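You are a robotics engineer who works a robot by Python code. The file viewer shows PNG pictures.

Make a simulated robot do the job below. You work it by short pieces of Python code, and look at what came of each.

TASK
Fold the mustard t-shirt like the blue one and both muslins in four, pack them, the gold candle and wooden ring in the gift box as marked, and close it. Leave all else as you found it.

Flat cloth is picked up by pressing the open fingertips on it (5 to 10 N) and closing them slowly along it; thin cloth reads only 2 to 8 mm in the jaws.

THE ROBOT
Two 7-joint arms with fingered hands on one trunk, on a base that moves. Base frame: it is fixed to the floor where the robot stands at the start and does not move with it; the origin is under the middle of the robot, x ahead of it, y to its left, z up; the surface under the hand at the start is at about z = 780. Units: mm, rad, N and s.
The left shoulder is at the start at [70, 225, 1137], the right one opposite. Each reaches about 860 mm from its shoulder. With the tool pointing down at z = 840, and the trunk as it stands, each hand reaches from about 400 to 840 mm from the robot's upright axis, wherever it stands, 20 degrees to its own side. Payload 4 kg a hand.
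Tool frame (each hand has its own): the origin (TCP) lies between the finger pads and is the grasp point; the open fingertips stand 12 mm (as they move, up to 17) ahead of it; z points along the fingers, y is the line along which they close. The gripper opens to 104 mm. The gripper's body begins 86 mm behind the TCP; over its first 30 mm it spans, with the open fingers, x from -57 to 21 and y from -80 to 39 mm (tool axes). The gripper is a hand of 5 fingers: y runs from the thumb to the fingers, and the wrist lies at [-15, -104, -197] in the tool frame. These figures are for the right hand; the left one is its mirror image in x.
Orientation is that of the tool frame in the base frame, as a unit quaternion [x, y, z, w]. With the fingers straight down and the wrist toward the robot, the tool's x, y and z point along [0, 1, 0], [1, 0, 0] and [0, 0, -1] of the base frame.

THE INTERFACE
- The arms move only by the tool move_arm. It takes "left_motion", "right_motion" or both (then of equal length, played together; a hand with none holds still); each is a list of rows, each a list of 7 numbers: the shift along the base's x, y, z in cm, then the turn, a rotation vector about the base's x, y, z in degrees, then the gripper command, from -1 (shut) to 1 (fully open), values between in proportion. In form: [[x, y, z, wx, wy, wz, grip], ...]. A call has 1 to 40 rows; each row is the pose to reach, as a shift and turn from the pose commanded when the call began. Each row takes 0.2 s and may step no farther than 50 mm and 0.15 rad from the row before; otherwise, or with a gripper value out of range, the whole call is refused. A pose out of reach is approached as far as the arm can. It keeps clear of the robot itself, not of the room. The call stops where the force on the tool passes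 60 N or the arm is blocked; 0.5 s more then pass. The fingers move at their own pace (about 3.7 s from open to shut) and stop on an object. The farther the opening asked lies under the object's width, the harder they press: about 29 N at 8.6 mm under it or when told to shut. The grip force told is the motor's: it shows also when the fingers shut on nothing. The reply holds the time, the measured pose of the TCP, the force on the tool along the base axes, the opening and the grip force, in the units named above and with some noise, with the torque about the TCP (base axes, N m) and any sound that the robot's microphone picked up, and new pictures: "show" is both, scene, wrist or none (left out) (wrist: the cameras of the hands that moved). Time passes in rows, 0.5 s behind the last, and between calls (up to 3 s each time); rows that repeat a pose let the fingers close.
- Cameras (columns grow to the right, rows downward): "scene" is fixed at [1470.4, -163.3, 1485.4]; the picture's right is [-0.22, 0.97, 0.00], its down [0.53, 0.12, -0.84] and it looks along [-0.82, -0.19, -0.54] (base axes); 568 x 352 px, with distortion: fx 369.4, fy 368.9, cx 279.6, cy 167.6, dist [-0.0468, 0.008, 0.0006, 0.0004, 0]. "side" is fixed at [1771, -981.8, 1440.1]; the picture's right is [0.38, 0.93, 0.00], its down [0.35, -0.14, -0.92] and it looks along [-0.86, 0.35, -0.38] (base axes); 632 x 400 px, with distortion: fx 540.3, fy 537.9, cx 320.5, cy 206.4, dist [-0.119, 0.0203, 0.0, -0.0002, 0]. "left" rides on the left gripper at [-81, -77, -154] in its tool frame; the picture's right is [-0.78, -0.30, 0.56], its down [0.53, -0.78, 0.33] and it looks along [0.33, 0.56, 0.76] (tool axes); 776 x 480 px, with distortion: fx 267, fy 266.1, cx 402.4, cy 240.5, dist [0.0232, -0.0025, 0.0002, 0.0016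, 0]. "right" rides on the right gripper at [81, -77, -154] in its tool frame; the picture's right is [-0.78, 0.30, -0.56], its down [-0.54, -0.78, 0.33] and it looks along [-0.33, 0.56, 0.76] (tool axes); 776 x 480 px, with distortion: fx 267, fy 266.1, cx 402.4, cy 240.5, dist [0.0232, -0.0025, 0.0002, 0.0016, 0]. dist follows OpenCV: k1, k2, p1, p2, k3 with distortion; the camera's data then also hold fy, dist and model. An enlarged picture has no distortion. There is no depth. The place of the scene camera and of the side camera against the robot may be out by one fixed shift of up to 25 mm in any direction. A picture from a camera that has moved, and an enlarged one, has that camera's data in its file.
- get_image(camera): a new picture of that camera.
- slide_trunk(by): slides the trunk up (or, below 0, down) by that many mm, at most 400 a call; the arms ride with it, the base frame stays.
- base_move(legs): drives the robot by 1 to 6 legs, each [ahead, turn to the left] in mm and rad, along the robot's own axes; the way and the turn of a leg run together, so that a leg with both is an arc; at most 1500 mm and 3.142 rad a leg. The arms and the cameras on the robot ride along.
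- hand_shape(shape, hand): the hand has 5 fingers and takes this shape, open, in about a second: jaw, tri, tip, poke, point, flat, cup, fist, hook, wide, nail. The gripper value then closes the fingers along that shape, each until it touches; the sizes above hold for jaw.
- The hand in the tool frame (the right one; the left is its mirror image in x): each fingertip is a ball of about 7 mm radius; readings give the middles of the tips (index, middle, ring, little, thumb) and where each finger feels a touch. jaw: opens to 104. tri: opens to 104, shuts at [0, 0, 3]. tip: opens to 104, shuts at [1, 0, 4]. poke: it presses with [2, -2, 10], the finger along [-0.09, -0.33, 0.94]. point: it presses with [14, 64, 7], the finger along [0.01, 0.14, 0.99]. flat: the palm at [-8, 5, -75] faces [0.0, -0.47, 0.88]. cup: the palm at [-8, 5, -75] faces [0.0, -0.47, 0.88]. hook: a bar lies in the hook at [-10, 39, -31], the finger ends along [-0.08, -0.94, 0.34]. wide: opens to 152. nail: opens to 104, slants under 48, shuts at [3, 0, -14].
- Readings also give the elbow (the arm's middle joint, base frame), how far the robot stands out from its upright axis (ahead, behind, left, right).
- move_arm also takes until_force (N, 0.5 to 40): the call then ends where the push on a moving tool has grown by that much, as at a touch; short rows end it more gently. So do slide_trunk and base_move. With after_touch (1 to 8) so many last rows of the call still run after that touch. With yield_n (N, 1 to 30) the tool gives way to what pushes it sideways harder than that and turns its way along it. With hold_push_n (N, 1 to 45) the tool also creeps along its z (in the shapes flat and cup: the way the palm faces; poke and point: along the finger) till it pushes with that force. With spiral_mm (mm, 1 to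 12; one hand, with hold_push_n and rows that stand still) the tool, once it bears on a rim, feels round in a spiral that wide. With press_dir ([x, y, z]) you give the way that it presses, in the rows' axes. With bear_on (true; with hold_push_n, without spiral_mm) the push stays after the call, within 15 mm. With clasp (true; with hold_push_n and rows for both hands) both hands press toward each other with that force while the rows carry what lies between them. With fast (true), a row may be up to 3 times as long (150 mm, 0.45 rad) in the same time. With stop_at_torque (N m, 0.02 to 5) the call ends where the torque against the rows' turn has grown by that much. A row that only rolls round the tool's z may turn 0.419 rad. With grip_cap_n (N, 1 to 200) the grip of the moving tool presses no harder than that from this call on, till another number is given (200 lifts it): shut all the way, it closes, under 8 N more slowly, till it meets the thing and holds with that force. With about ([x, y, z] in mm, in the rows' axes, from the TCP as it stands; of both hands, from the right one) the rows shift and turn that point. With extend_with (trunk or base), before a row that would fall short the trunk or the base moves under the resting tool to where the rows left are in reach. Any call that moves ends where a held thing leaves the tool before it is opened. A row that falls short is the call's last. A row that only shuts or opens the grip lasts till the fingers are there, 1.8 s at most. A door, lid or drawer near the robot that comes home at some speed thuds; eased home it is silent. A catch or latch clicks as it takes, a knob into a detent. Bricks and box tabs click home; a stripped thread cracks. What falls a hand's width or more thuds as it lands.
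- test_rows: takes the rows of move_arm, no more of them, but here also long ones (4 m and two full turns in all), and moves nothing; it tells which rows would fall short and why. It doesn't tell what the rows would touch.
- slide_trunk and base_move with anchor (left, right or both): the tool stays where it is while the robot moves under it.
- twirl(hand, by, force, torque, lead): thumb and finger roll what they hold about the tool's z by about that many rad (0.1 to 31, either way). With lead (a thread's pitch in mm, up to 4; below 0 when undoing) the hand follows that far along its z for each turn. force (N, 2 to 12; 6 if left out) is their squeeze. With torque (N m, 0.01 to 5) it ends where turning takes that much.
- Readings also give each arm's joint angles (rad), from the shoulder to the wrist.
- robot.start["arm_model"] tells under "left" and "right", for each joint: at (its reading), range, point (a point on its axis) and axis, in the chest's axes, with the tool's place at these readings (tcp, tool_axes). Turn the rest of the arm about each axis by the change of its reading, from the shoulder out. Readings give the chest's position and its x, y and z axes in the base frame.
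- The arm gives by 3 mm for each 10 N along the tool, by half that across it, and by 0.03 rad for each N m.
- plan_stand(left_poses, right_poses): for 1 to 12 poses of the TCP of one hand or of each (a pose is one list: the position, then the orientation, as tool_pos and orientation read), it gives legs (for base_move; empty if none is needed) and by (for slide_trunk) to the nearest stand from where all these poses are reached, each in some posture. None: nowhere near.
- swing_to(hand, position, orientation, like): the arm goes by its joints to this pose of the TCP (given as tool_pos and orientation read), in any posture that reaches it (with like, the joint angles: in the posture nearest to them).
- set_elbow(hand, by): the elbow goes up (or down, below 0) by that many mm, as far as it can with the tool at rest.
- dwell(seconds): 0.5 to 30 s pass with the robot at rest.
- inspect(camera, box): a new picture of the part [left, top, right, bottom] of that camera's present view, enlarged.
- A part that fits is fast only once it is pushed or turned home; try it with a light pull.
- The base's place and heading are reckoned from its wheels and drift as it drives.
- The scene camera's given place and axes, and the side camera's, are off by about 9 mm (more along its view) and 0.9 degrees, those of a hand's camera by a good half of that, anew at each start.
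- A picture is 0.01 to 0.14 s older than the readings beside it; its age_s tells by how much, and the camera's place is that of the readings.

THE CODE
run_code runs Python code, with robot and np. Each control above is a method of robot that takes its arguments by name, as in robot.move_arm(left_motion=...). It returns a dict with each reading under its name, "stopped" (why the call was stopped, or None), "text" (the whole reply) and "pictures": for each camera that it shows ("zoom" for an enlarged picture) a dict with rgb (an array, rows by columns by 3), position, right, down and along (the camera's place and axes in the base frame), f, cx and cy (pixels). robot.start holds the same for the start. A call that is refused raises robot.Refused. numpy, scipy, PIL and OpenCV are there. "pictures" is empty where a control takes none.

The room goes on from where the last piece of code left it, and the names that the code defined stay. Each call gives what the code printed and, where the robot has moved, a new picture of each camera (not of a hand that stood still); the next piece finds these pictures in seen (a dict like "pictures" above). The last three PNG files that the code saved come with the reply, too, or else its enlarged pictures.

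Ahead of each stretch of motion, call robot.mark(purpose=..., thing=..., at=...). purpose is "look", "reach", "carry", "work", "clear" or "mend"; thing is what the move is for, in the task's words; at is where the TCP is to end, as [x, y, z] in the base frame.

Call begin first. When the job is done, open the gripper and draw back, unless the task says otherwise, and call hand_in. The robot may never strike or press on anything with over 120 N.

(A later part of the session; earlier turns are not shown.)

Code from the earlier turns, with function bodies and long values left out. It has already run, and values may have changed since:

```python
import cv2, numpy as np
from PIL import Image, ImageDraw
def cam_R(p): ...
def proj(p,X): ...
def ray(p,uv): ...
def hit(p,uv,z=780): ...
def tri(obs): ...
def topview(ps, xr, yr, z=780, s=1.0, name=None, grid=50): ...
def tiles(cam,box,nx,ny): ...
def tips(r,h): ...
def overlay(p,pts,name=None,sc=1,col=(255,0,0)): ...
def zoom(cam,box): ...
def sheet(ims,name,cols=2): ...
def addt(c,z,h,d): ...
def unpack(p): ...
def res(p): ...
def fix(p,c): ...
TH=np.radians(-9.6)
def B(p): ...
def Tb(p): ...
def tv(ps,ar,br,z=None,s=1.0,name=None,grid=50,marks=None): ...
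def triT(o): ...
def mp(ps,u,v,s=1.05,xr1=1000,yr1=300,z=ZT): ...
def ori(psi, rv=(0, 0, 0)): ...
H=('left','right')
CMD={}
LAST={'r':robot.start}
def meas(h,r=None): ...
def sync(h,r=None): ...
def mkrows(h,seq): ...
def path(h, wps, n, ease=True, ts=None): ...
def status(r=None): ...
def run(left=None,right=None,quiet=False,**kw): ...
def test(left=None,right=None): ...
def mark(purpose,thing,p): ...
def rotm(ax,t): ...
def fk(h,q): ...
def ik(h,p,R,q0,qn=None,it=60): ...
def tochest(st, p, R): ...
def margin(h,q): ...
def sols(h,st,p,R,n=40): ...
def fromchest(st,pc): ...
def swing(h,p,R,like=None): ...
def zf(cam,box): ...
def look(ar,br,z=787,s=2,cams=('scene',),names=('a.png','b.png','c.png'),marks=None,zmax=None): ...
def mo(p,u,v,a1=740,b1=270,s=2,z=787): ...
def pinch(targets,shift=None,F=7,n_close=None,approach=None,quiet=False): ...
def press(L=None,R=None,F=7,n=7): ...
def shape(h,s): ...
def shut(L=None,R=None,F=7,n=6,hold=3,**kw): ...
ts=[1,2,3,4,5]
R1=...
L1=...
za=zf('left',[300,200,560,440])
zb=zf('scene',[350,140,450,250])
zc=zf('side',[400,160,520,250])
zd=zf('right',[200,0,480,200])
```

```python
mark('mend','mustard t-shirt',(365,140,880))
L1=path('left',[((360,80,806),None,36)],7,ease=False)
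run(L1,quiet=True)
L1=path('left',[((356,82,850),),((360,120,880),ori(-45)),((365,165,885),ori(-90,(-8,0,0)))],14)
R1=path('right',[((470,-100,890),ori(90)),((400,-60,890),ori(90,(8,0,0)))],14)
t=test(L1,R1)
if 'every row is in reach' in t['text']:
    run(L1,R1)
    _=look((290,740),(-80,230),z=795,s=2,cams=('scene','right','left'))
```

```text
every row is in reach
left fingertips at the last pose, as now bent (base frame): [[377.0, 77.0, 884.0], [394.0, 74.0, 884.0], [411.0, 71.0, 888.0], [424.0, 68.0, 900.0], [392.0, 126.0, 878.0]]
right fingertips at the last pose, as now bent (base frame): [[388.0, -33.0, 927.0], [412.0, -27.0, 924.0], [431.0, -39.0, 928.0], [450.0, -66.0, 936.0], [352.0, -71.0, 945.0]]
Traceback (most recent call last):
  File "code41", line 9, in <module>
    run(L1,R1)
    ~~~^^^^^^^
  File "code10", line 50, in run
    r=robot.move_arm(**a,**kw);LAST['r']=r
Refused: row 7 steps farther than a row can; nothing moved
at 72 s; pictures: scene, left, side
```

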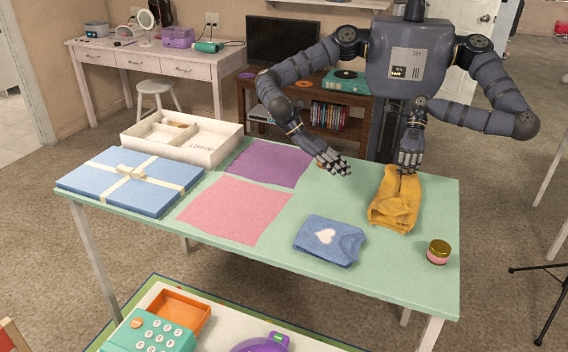

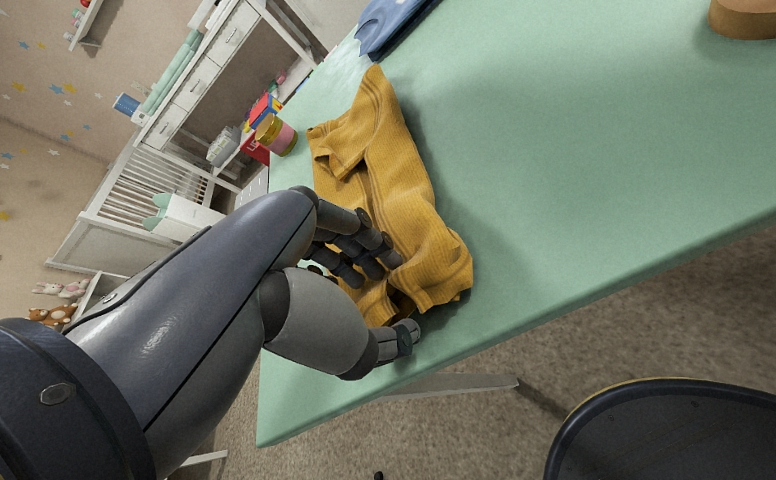

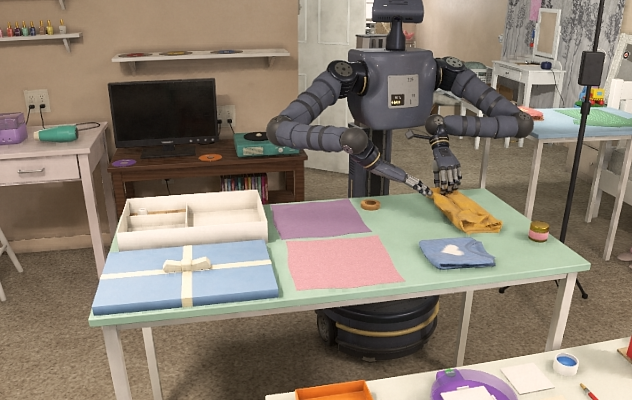

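```python
def okrows(h,s,dl=45,dr=0.14):
    p,R,_=CMD[h]
    for q,Q,o in s:
        if np.linalg.norm(q-p)>dl or (Q*R.inv()).magnitude()>dr: return False
        p,R=q,Q
    return True
def plan(L=None,R=None,n=4,ts=None,dl=45,ease=True):
    while n<=40:
        a={h:path(h,w,n,ts=ts,ease=ease) for h,w in(('left',L),('right',R)) if w is not None}
        if all(okrows(h,s,dl) for h,s in a.items()): return a
        n+=1
    raise RuntimeError('too long')
def go(L=None,R=None,n=4,ts=None,dl=45,ease=True,check=True,**kw):
    a=plan(L,R,n,ts,dl,ease)
    if check:
        t=robot.test_rows(**{h+'_motion':mkrows(h,s) for h,s in a.items()})
        if 'every row is in reach' not in t['text']: print(t['text']); raise RuntimeError('reach')
    return run(**a,**kw)
go([((356,82,850),),((360,120,880),ori(-45)),((365,175,885),ori(-90,(-8,0,0)))],[((470,-100,890),ori(90)),((400,-60,890),ori(90,(8,0,0)))],n=14)
shape('right','tip');shape('left','tip')
_=look((290,740),(-80,230),z=795,s=2,cams=('scene','right','left'))
```

```text
t 75.4 stopped: None
left [365.5 174.4 884.8] y [-0.   -0.99  0.14] z [ 0.   -0.14 -0.99] F [ 0.3 -0.8 -1.8] open 35.5 grip 0.1 err [ 0.5 -0.6 -0.2] elb [ 170.  532. 1097.]
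right [399.5 -59.8 890.6] y [0.   0.99 0.14] z [ 0.    0.14 -0.99] F [1.6 1.  1.8] open 0.0 grip 0.1 err [-0.5  0.2  0.6] elb [ 279. -464. 1013.]
[[-0.1, 60.2, 1.7], [-8.7, -3.3, -44.3], [-24.5, -7.0, -50.4], [-38.4, -8.2, -53.1], [10.0, -53.2, 3.5]] 100.0
[[0.5, 58.1, 2.1], [9.4, -4.1, -42.1], [25.3, -7.4, -52.4], [36.9, -9.7, -55.1], [-0.2, -59.0, 1.9]] 96.2
at 78 s; pictures: scene, right, left, side, a.png, b.png, c.png
```

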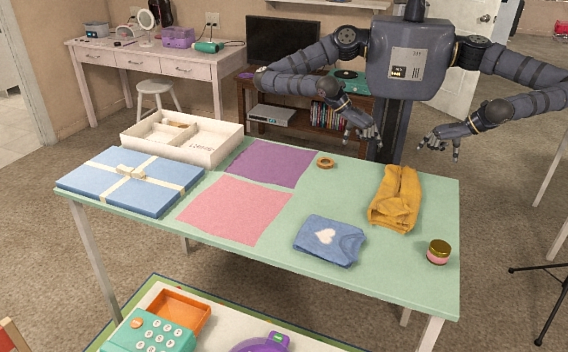

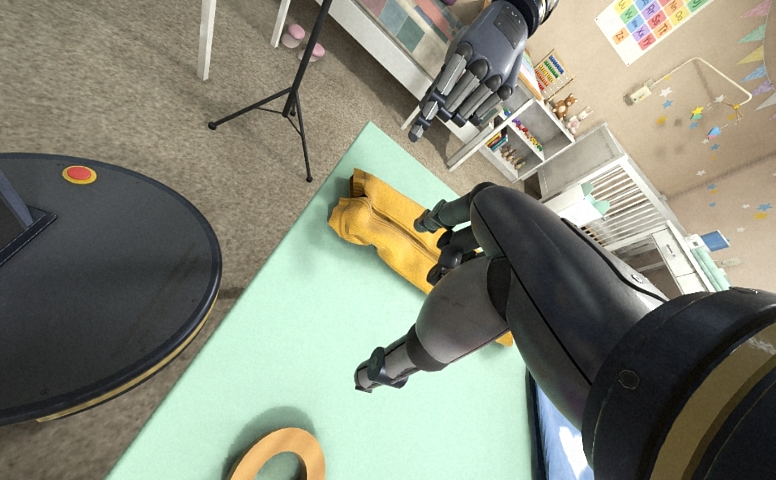

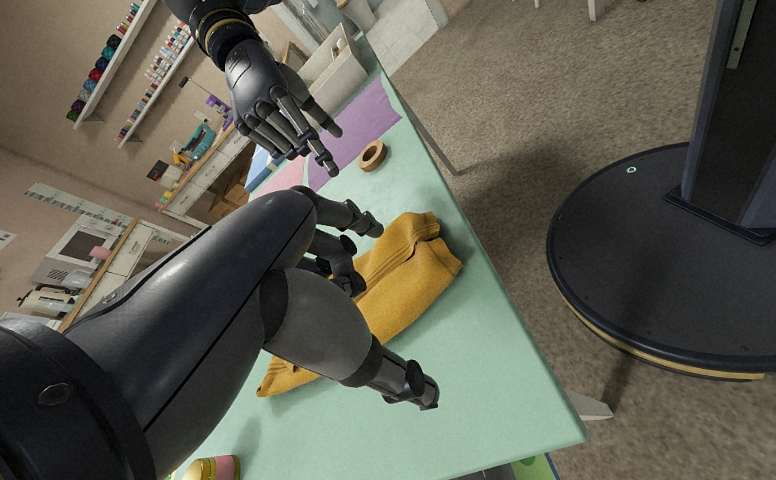

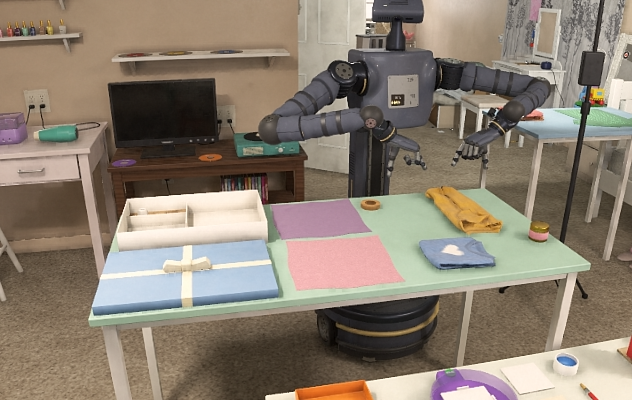

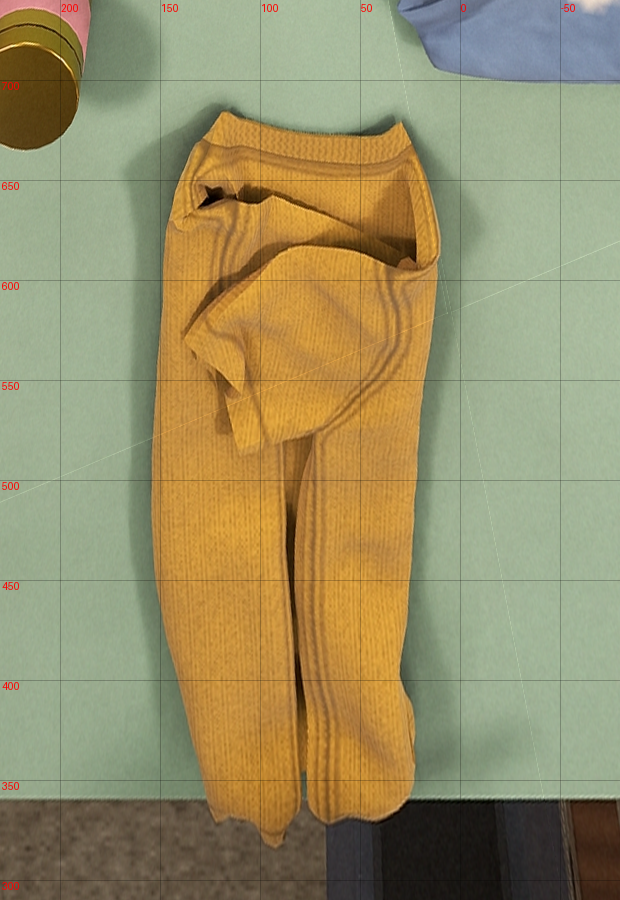

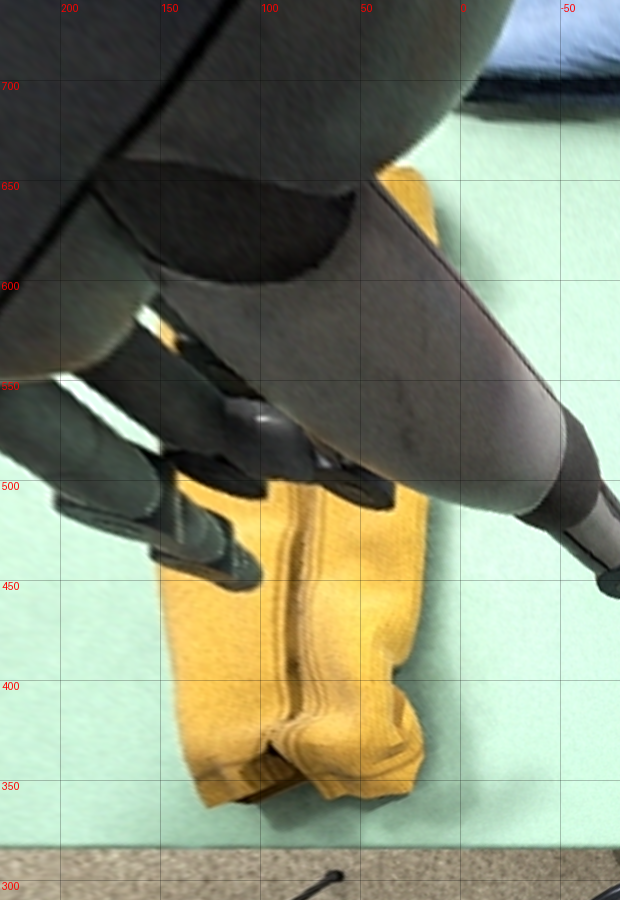

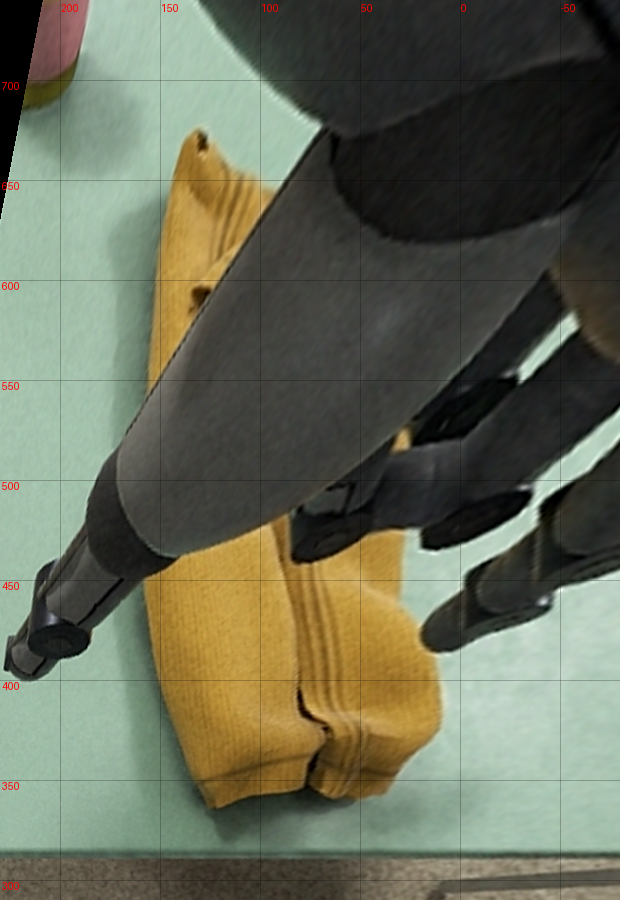

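```python
za=zf('left',[365,195,495,305]);zb=zf('right',[300,150,430,260]);zc=zf('scene',[365,150,445,205]);zd=zf('side',[405,175,505,240])
sheet([Image.fromarray(z['rgb']) for z in(za,zb,zc,zd)],'a.png')
```

```text
at 81 s; pictures: a.png
```

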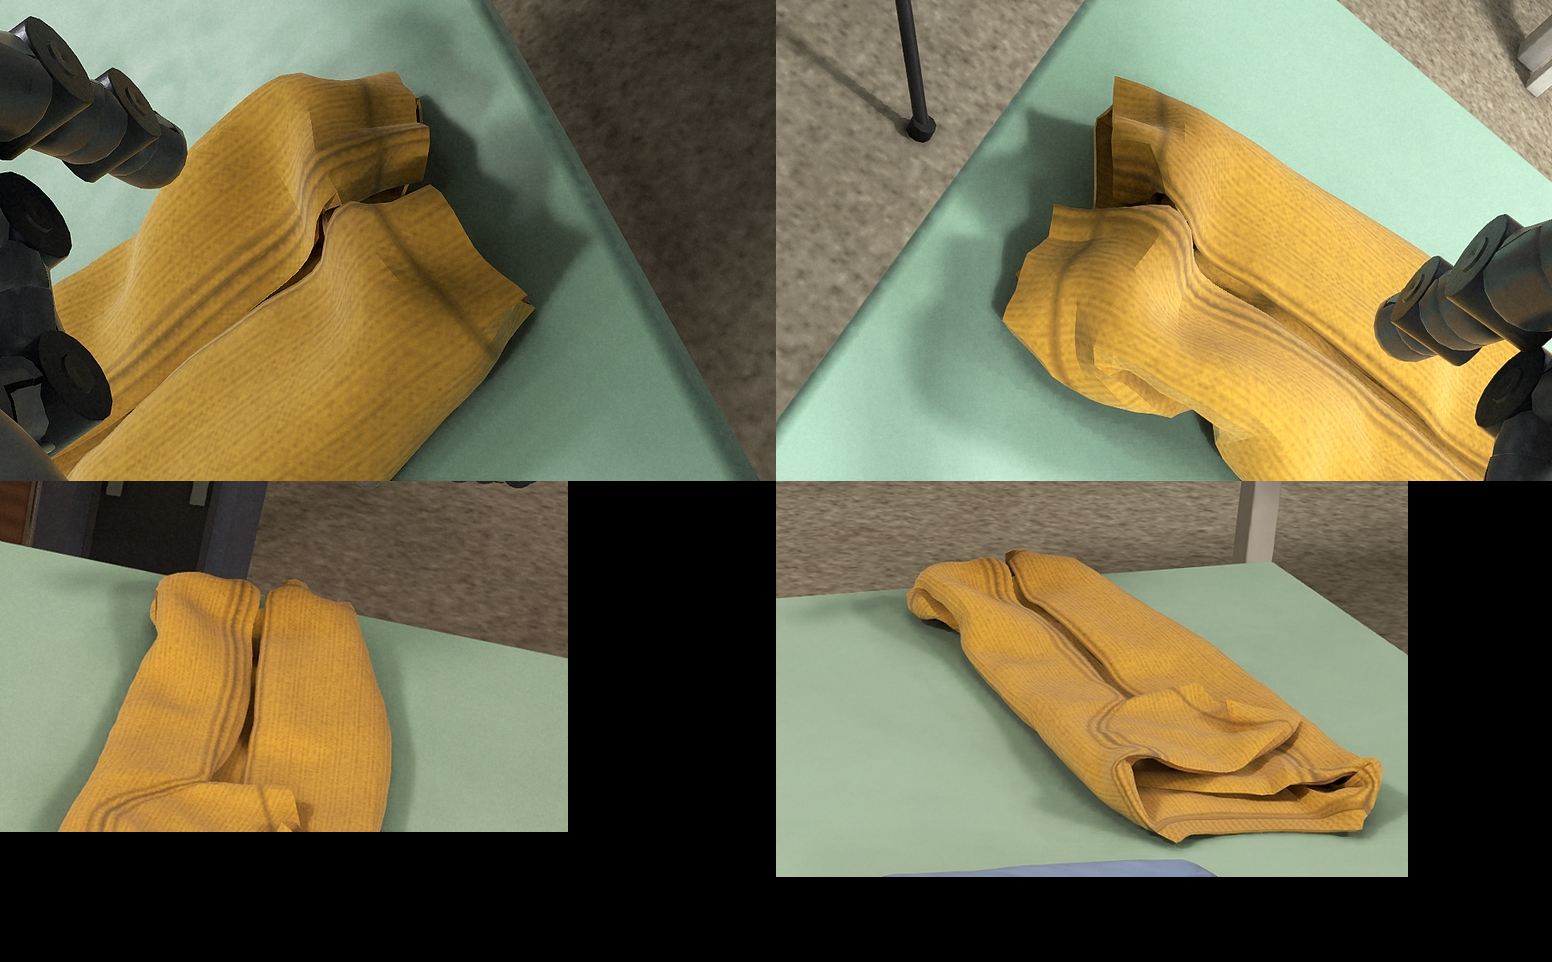

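```python
mark('reach','mustard t-shirt',(359,29,794))
go([((361,150,850),None,45),((358,128,806),ori(-90,(-4,0,0)),24)],[((372,5,850),None,45),((359,29,806),ori(90,(4,0,0)),24)],n=15,quiet=True)
press(True,True,F=6,n=7);status()
print(LAST['r']['left_fingertips'],LAST['r']['right_fingertips'])
za=zf('left',[310,200,490,380]);zb=zf('right',[300,200,480,380]);zc=zf('scene',[355,120,455,200]);zd=zf('side',[400,150,505,230])
sheet([Image.fromarray(z['rgb']) for z in(za,zb,zc,zd)],'a.png')
```

```text
t 85.8 stopped: None
left [358.  126.  794.4] y [-0.   -1.    0.07] z [-0.   -0.07 -1.  ] F [-0.7 -0.8  5. ] open 23.8 grip 0.1 err [ 0. -2.  0.] elb [ 213.  498. 1060.]
right [358.3  29.2 795.7] y [-0.    1.    0.07] z [ 0.    0.07 -1.  ] F [-0.   1.4  1.6] open 24.0 grip 0.1 err [-0.7  0.2  0. ] elb [ 303. -388.  940.]
[[0.8, 19.2, 4.5], [9.3, -4.3, -47.3], [24.9, -6.9, -55.3], [36.2, -7.2, -62.3], [0.4, -20.1, 3.0]] [[0.1, 18.8, 4.4], [-9.0, -3.6, -46.8], [-25.0, -6.9, -54.9], [-36.1, -8.3, -62.3], [0.3, -20.4, 2.4]]
at 86 s; pictures: scene, right, left, side, a.png
```

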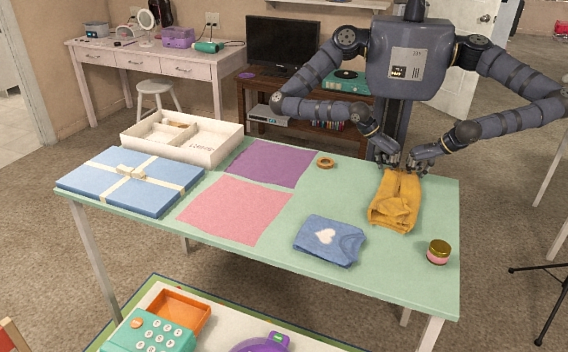

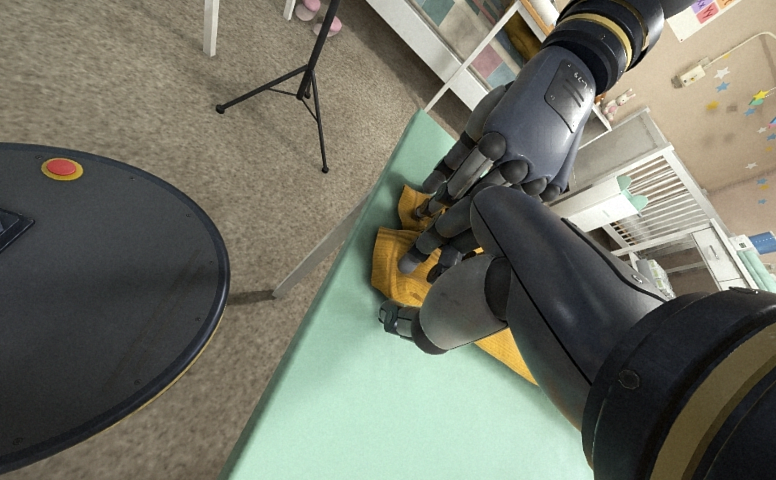

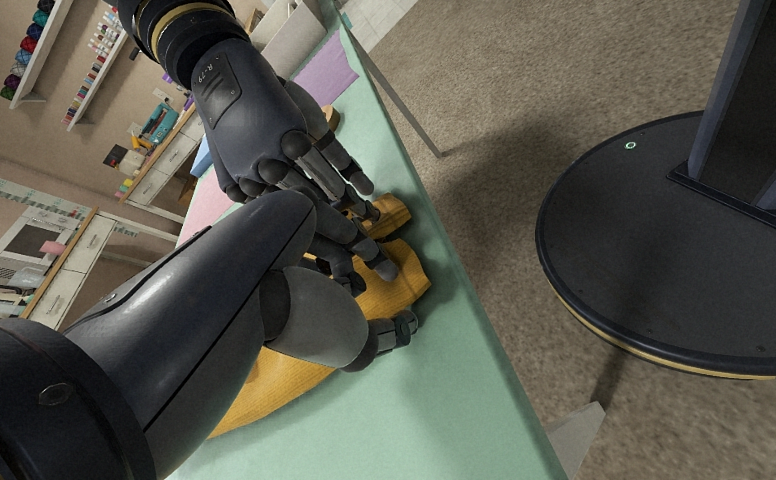

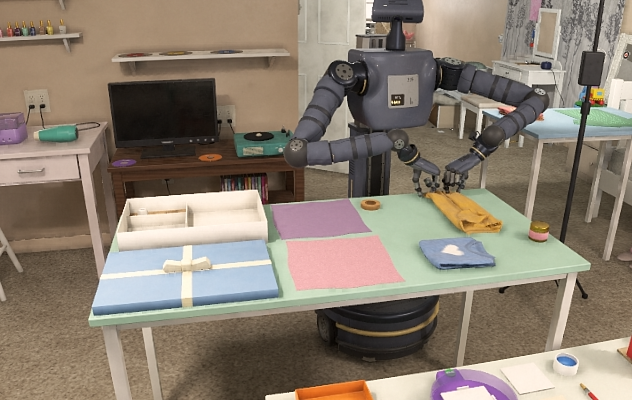

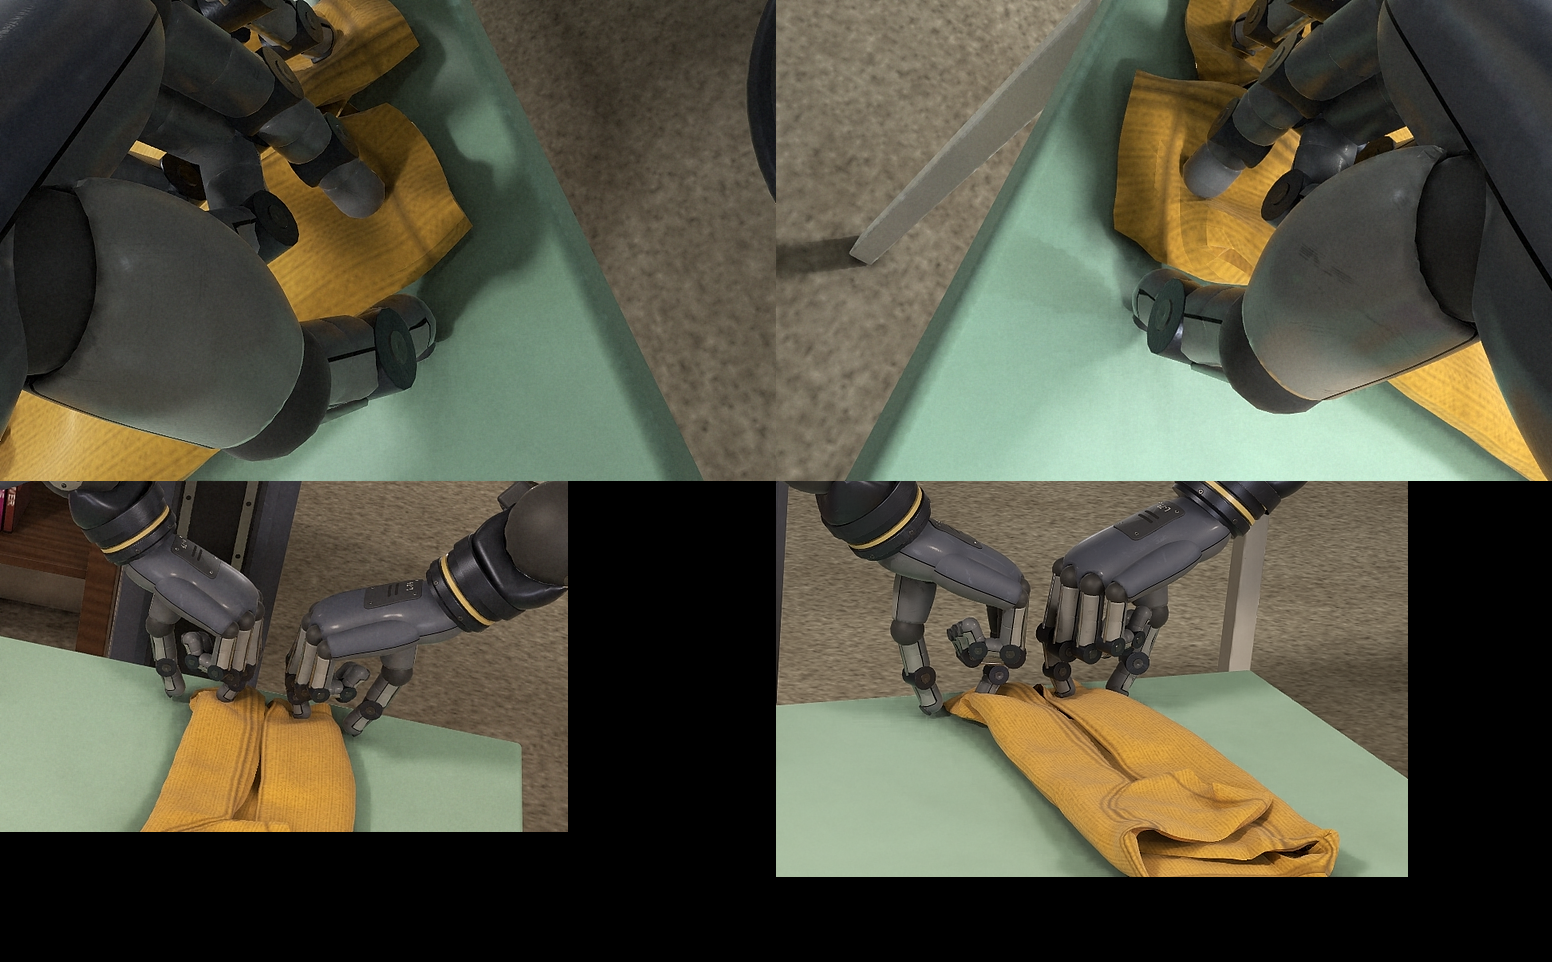

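```python
mark('work','mustard t-shirt',(440,30,885))
shut(L=(0,-4,0),R=(0,4,0),n=6,F=6,grip_cap_n=14)
print(LAST['r']['left_fingertips'],LAST['r']['right_fingertips'])
go([((364,126,820),),((392,129,858),ori(-90,(-4,6,0)))],[((364,32,820),),((392,31,858),ori(90,(4,6,0)))],n=7)
za=zf('left',[310,200,520,400]);zb=zf('right',[280,200,490,400]);zc=zf('scene',[345,110,465,240]);zd=zf('side',[390,130,530,245])
sheet([Image.fromarray(z['rgb']) for z in(za,zb,zc,zd)],'a.png')
```

```text
t 89.5 stopped: None
left [358.9 121.4 793.8] y [ 0.   -1.    0.07] z [ 0.   -0.07 -1.  ] F [ 2.  -0.1  6.1] open 8.2 grip 14.2 err [ 0.9 -2.6  3.3] elb [ 216.  497. 1059.]
right [359.5  33.7 793. ] y [0.   1.   0.07] z [ 0.01  0.07 -1.  ] F [ 1.6 -0.   5.3] open 7.0 grip 14.0 err [0.5 0.7 3.3] elb [ 304. -384.  937.]
[[-3.4, 7.2, 3.0], [7.7, -1.8, -59.0], [24.7, -3.8, -65.9], [37.5, -5.5, -69.9], [-1.6, -7.6, 1.9]] [[3.5, 6.5, 3.0], [-7.9, -2.1, -58.8], [-24.9, -4.6, -64.6], [-37.0, -4.8, -70.3], [1.1, -7.3, 1.6]]
t 91.4 stopped: None
left [391.9 126.8 858.5] y [ 0.01 -1.    0.07] z [-0.1  -0.07 -0.99] F [ 1.  -1.5  1. ] open 8.2 grip 14.3 err [-0.1 -2.2  0.5] elb [ 236.  487. 1081.]
right [392.1  31.8 859.5] y [0.01 1.   0.07] z [-0.1   0.07 -0.99] F [-0.1  2.3  0.4] open 6.7 grip 14.1 err [0.1 0.8 1.5] elb [ 338. -373.  965.]
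at 91 s; pictures: scene, right, left, side, a.png
```

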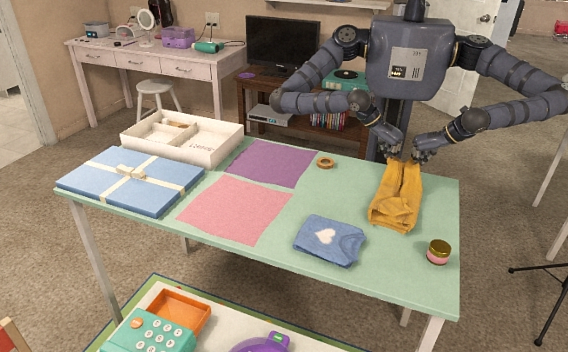

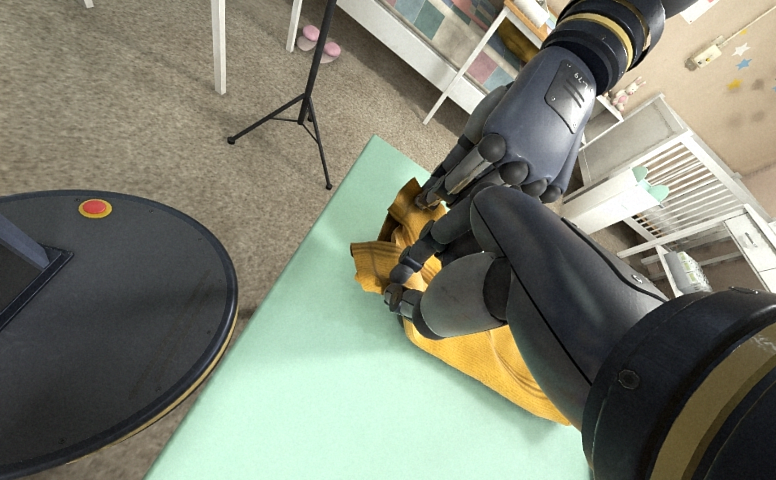

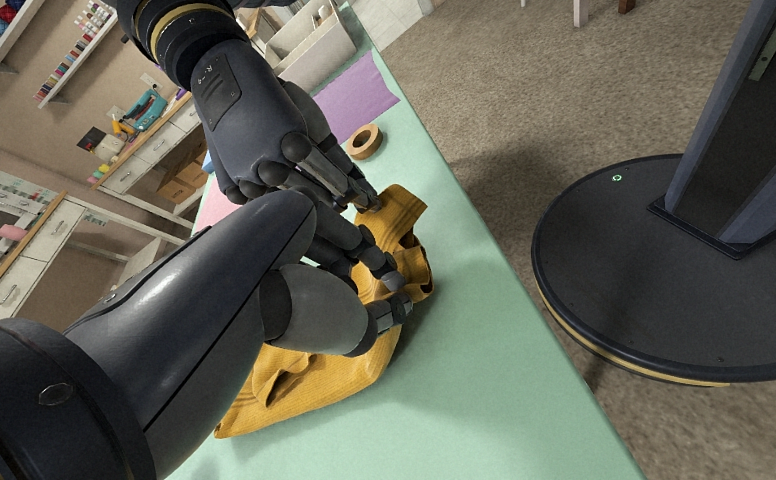

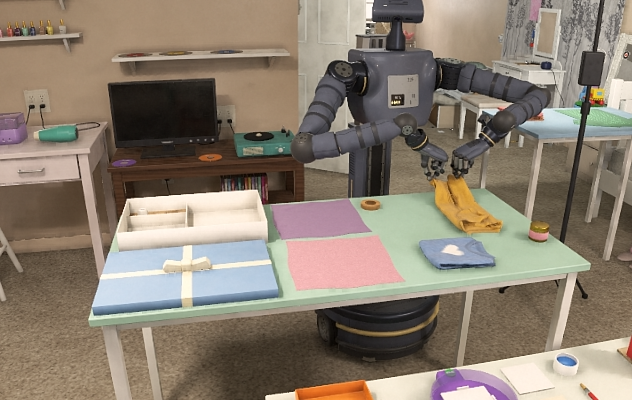

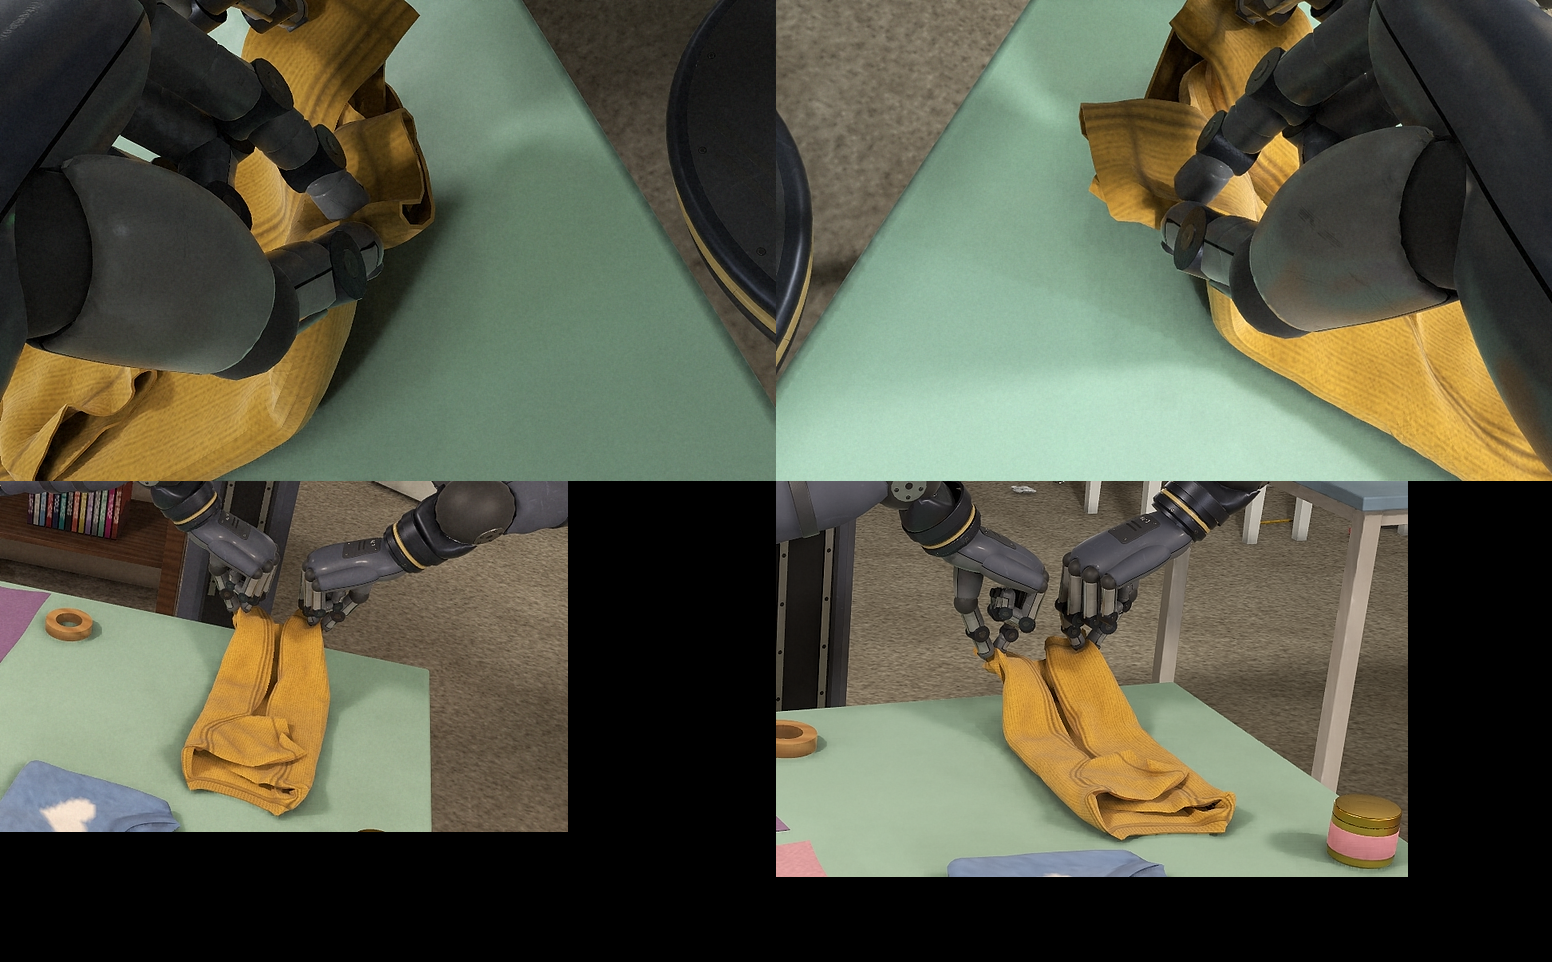

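```python
pr=fix(seen['right'],'right');pl=fix(seen['left'],'left')
print('leg foot L',Tb(hit(fix(seen['scene'],'scene'),(403,324),0)),Tb(hit(fix(seen['side'],'side'),(459,368),0)))
print('leg foot R',Tb(hit(fix(seen['scene'],'scene'),(187,251),0)),Tb(hit(fix(seen['side'],'side'),(158,398),0)))
print('TV stand',Tb(hit(fix(seen['scene'],'scene'),(238,140),0)),Tb(hit(fix(seen['side'],'side'),(300,200),200)))
print('tripod',Tb(hit(pr,(230,140),0)),Tb(hit(pr,(328,187),0)))
tv(pl,(-400,500),(-500,400),z=250,s=0.8,name='a.png')
tv([pr],(-400,500),(-500,400),z=250,s=0.8,name='b.png')
z=zf('side',[320,0,470,220]);
overlay(z,[[0,0,850],[100,0,850],[100,-100,850],[0,-100,850],[0,0,1137],[130,0,1137],[130,0,1000]],'c.png')
print(LAST['r']['stands out'])
```

```text
leg foot L [[351.34975913 235.77539371   0.        ]] [[323.36028105 260.68096412   0.        ]]
leg foot R [[ 342.86592783 -917.82791218    0.        ]] [[ 251.88082643 -928.69901841    0.        ]]
TV stand [[ -895.79651497 -1249.0764186      0.        ]] [[-1148.38643037  -123.75493016   200.        ]]
tripod [[-1.85656763e+02  7.42579836e+02  1.13686838e-13]] [[234.9256494  804.61165212   0.        ]]
[520.0, 270.0, 510.0, 500.0]
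at 91 s; pictures: a.png, b.png, c.png
```

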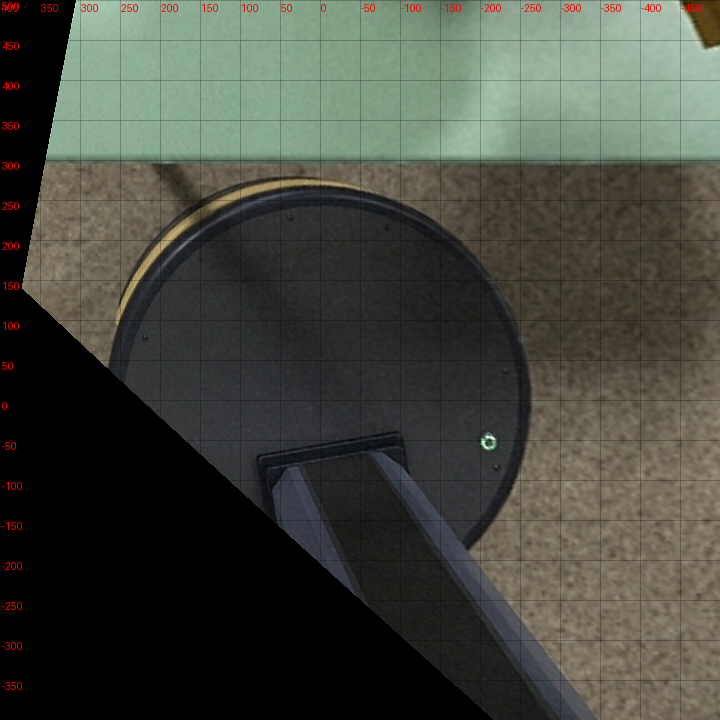

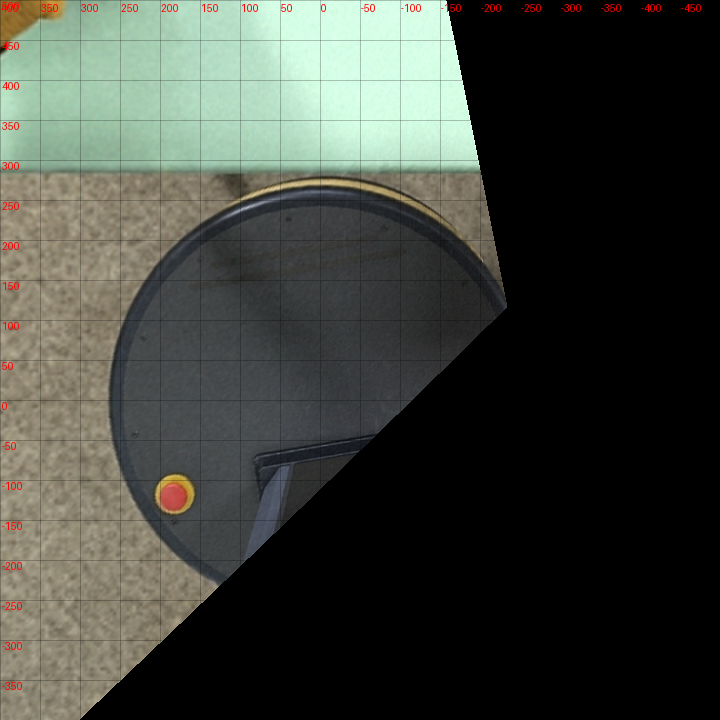

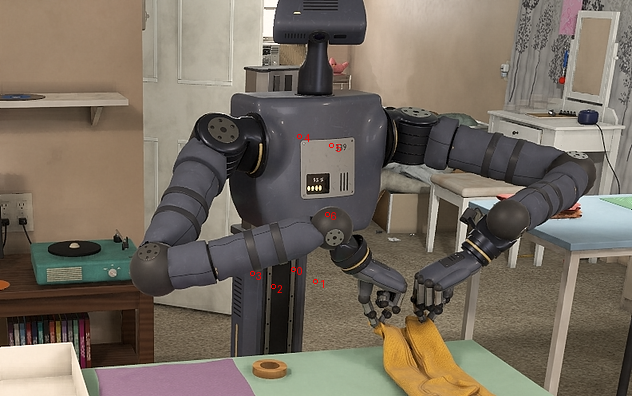

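```python
mark('work','mustard t-shirt',(505,27,928))
for h in H: CMD[h][0][2]+=1
go([((445,134,903),ori(-90,(-4,10,0))),((505,136,928),ori(-90,(-4,14,0)))],[((445,28,903),ori(90,(4,10,0))),((505,26,928),ori(90,(4,14,0)))],n=8,quiet=True)
def basepose(r=None):
    r=r or LAST['r'];x,y,t=r['robot x, y, heading'];p=Tb([x,y,0]);return np.array([p[0],p[1],np.degrees(t-TH),r['chest position'][2]])
def drive(legs,**kw):
    r=robot.base_move(legs=[[float(a),float(b)] for a,b in legs],**kw);LAST['r']=r
    for h in H:
        if kw.get('anchor') not in(h,'both'): sync(h)
    status(r);print('base',np.round(basepose(),1));return r
drive([[118,-0.2]],anchor='both')
za=zf('left',[280,200,560,460]);zb=zf('right',[240,200,520,460]);zc=zf('scene',[345,110,465,240]);zd=zf('side',[390,120,540,245])
sheet([Image.fromarray(z['rgb']) for z in(za,zb,zc,zd)],'a.png')
```

```text
t 97.2 stopped: None
left [506.8 138.  926.7] y [ 0.01 -1.    0.07] z [-0.25 -0.07 -0.97] F [-0.3 -2.  -1.5] open 8.2 grip 13.7 err [ 1.8  2.  -1.3] elb [ 382.  504. 1114.]
right [506.7  30.4 927.8] y [0.   1.   0.07] z [-0.24  0.07 -0.97] F [ 2.9 -0.3  0.7] open 6.1 grip 13.9 err [ 1.7  4.4 -0.2] elb [ 449. -347.  988.]
base [ 117.5    5.2   -1.5 1136.4]
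at 98 s; pictures: scene, right, left, side, a.png
```

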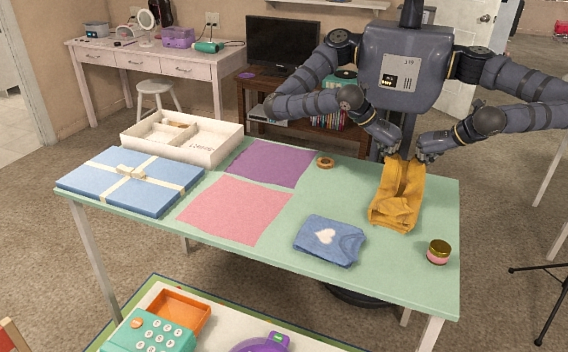

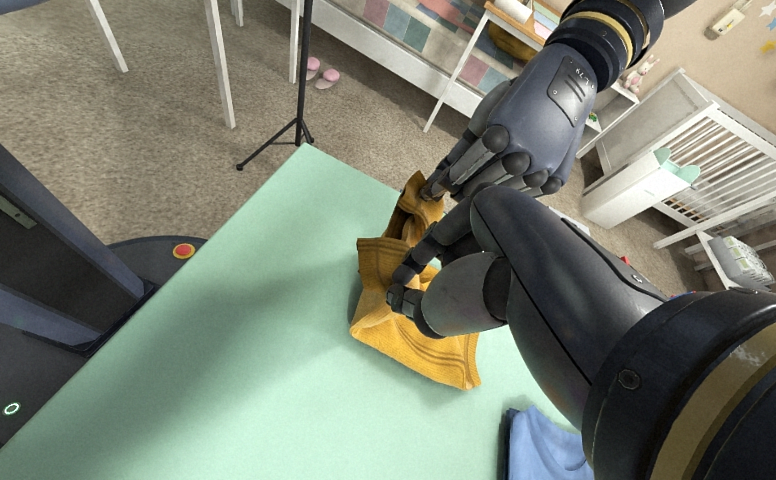

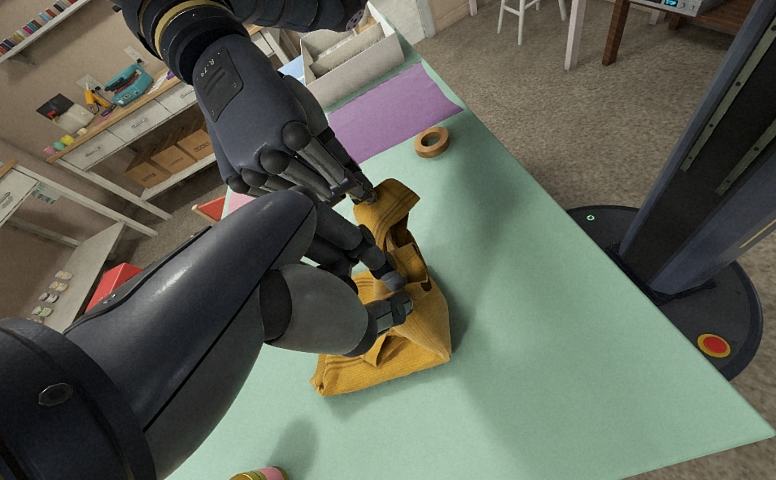

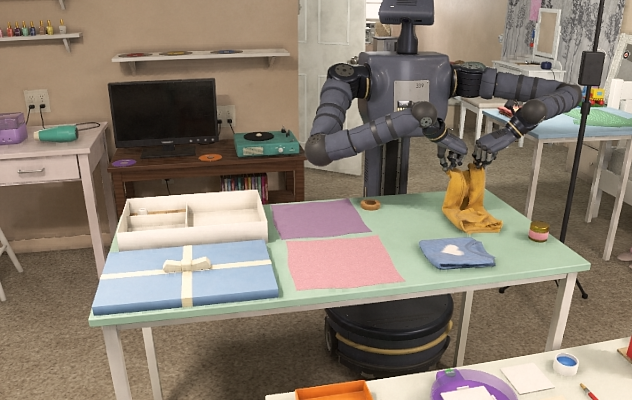

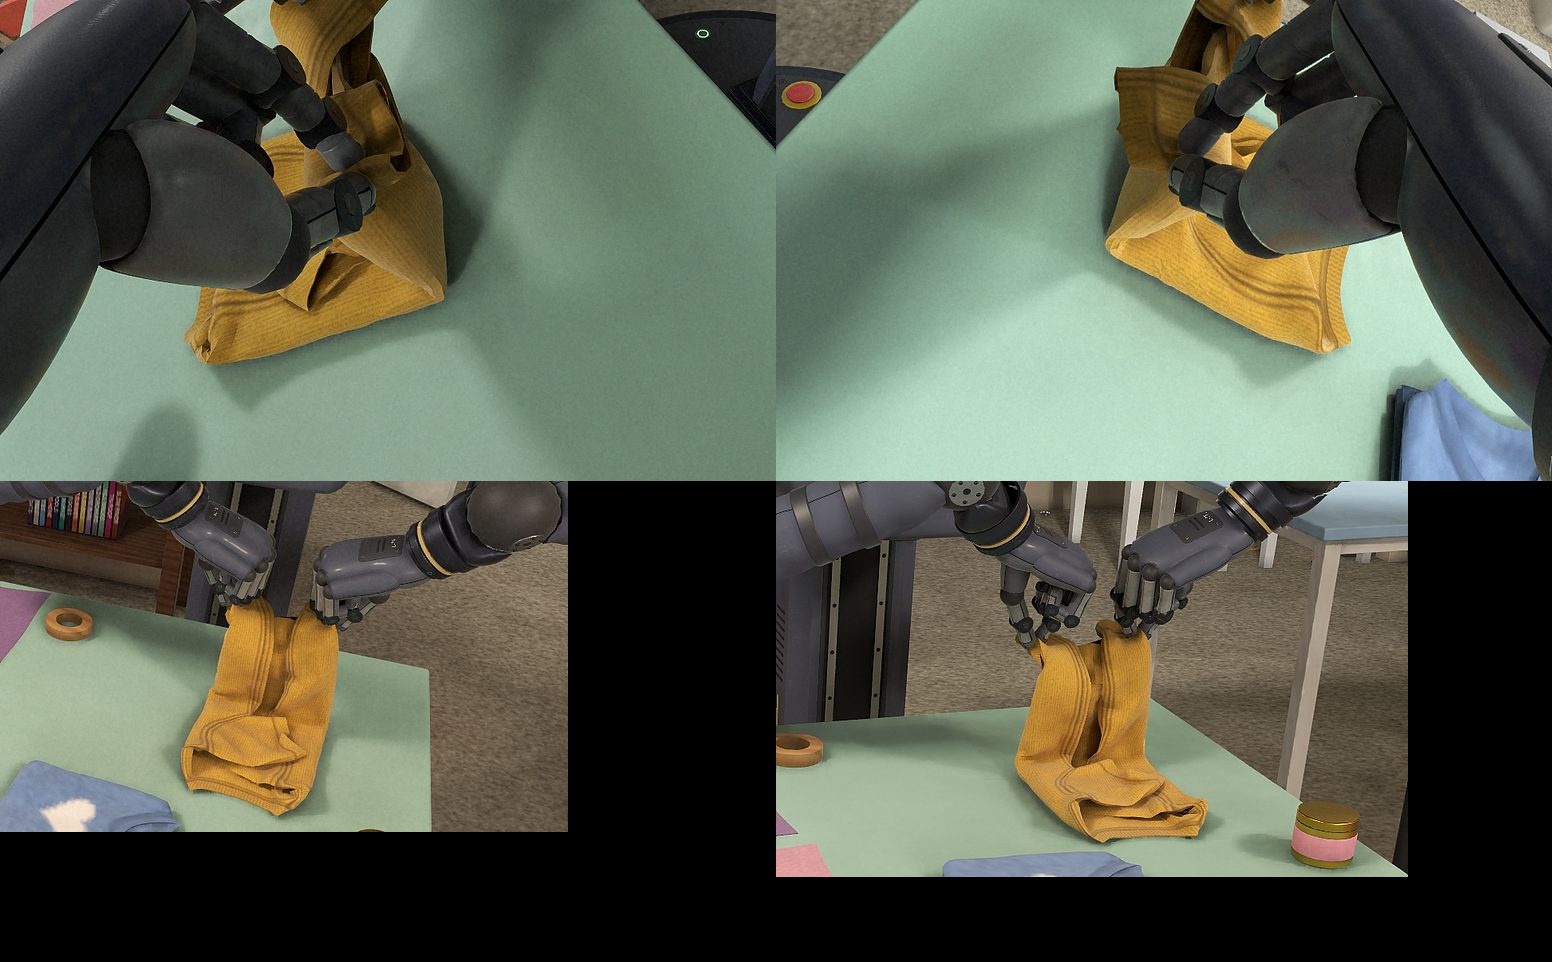

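```python
for h in H: sync(h)
mark('work','mustard t-shirt',(648,24,832))
go([((565,137,915),ori(-90,(-4,20,0))),((620,135,872),ori(-90,(-4,27,0))),((648,134,832),ori(-90,(-4,32,0)))],[((565,26,915),ori(90,(4,20,0))),((620,24,872),ori(90,(4,27,0))),((648,23,832),ori(90,(4,32,0)))],n=13)
def quad(bl=[280,200,560,460],br=[240,200,520,460],bs=[345,130,465,250],bi=[390,140,540,250]):
    global za,zb,zc,zd
    za=zf('left',bl);zb=zf('right',br);zc=zf('scene',bs);zd=zf('side',bi)
    sheet([Image.fromarray(z['rgb']) for z in(za,zb,zc,zd)],'a.png')
quad()
```

```text
t 100.8 stopped: None
left [647.8 133.7 832.1] y [ 0.02 -1.    0.07] z [-0.53 -0.07 -0.85] F [-0.9 -0.9 -0.2] open 8.0 grip 13.7 err [-0.2 -0.3  0.1] elb [ 484.  371. 1052.]
right [648.   23.2 831.7] y [0.02 1.   0.06] z [-0.53  0.06 -0.85] F [1.2 1.5 1.5] open 6.1 grip 14.3 err [ 0.   0.2 -0.3] elb [ 485. -231. 1002.]
at 101 s; pictures: scene, right, left, side, a.png
```

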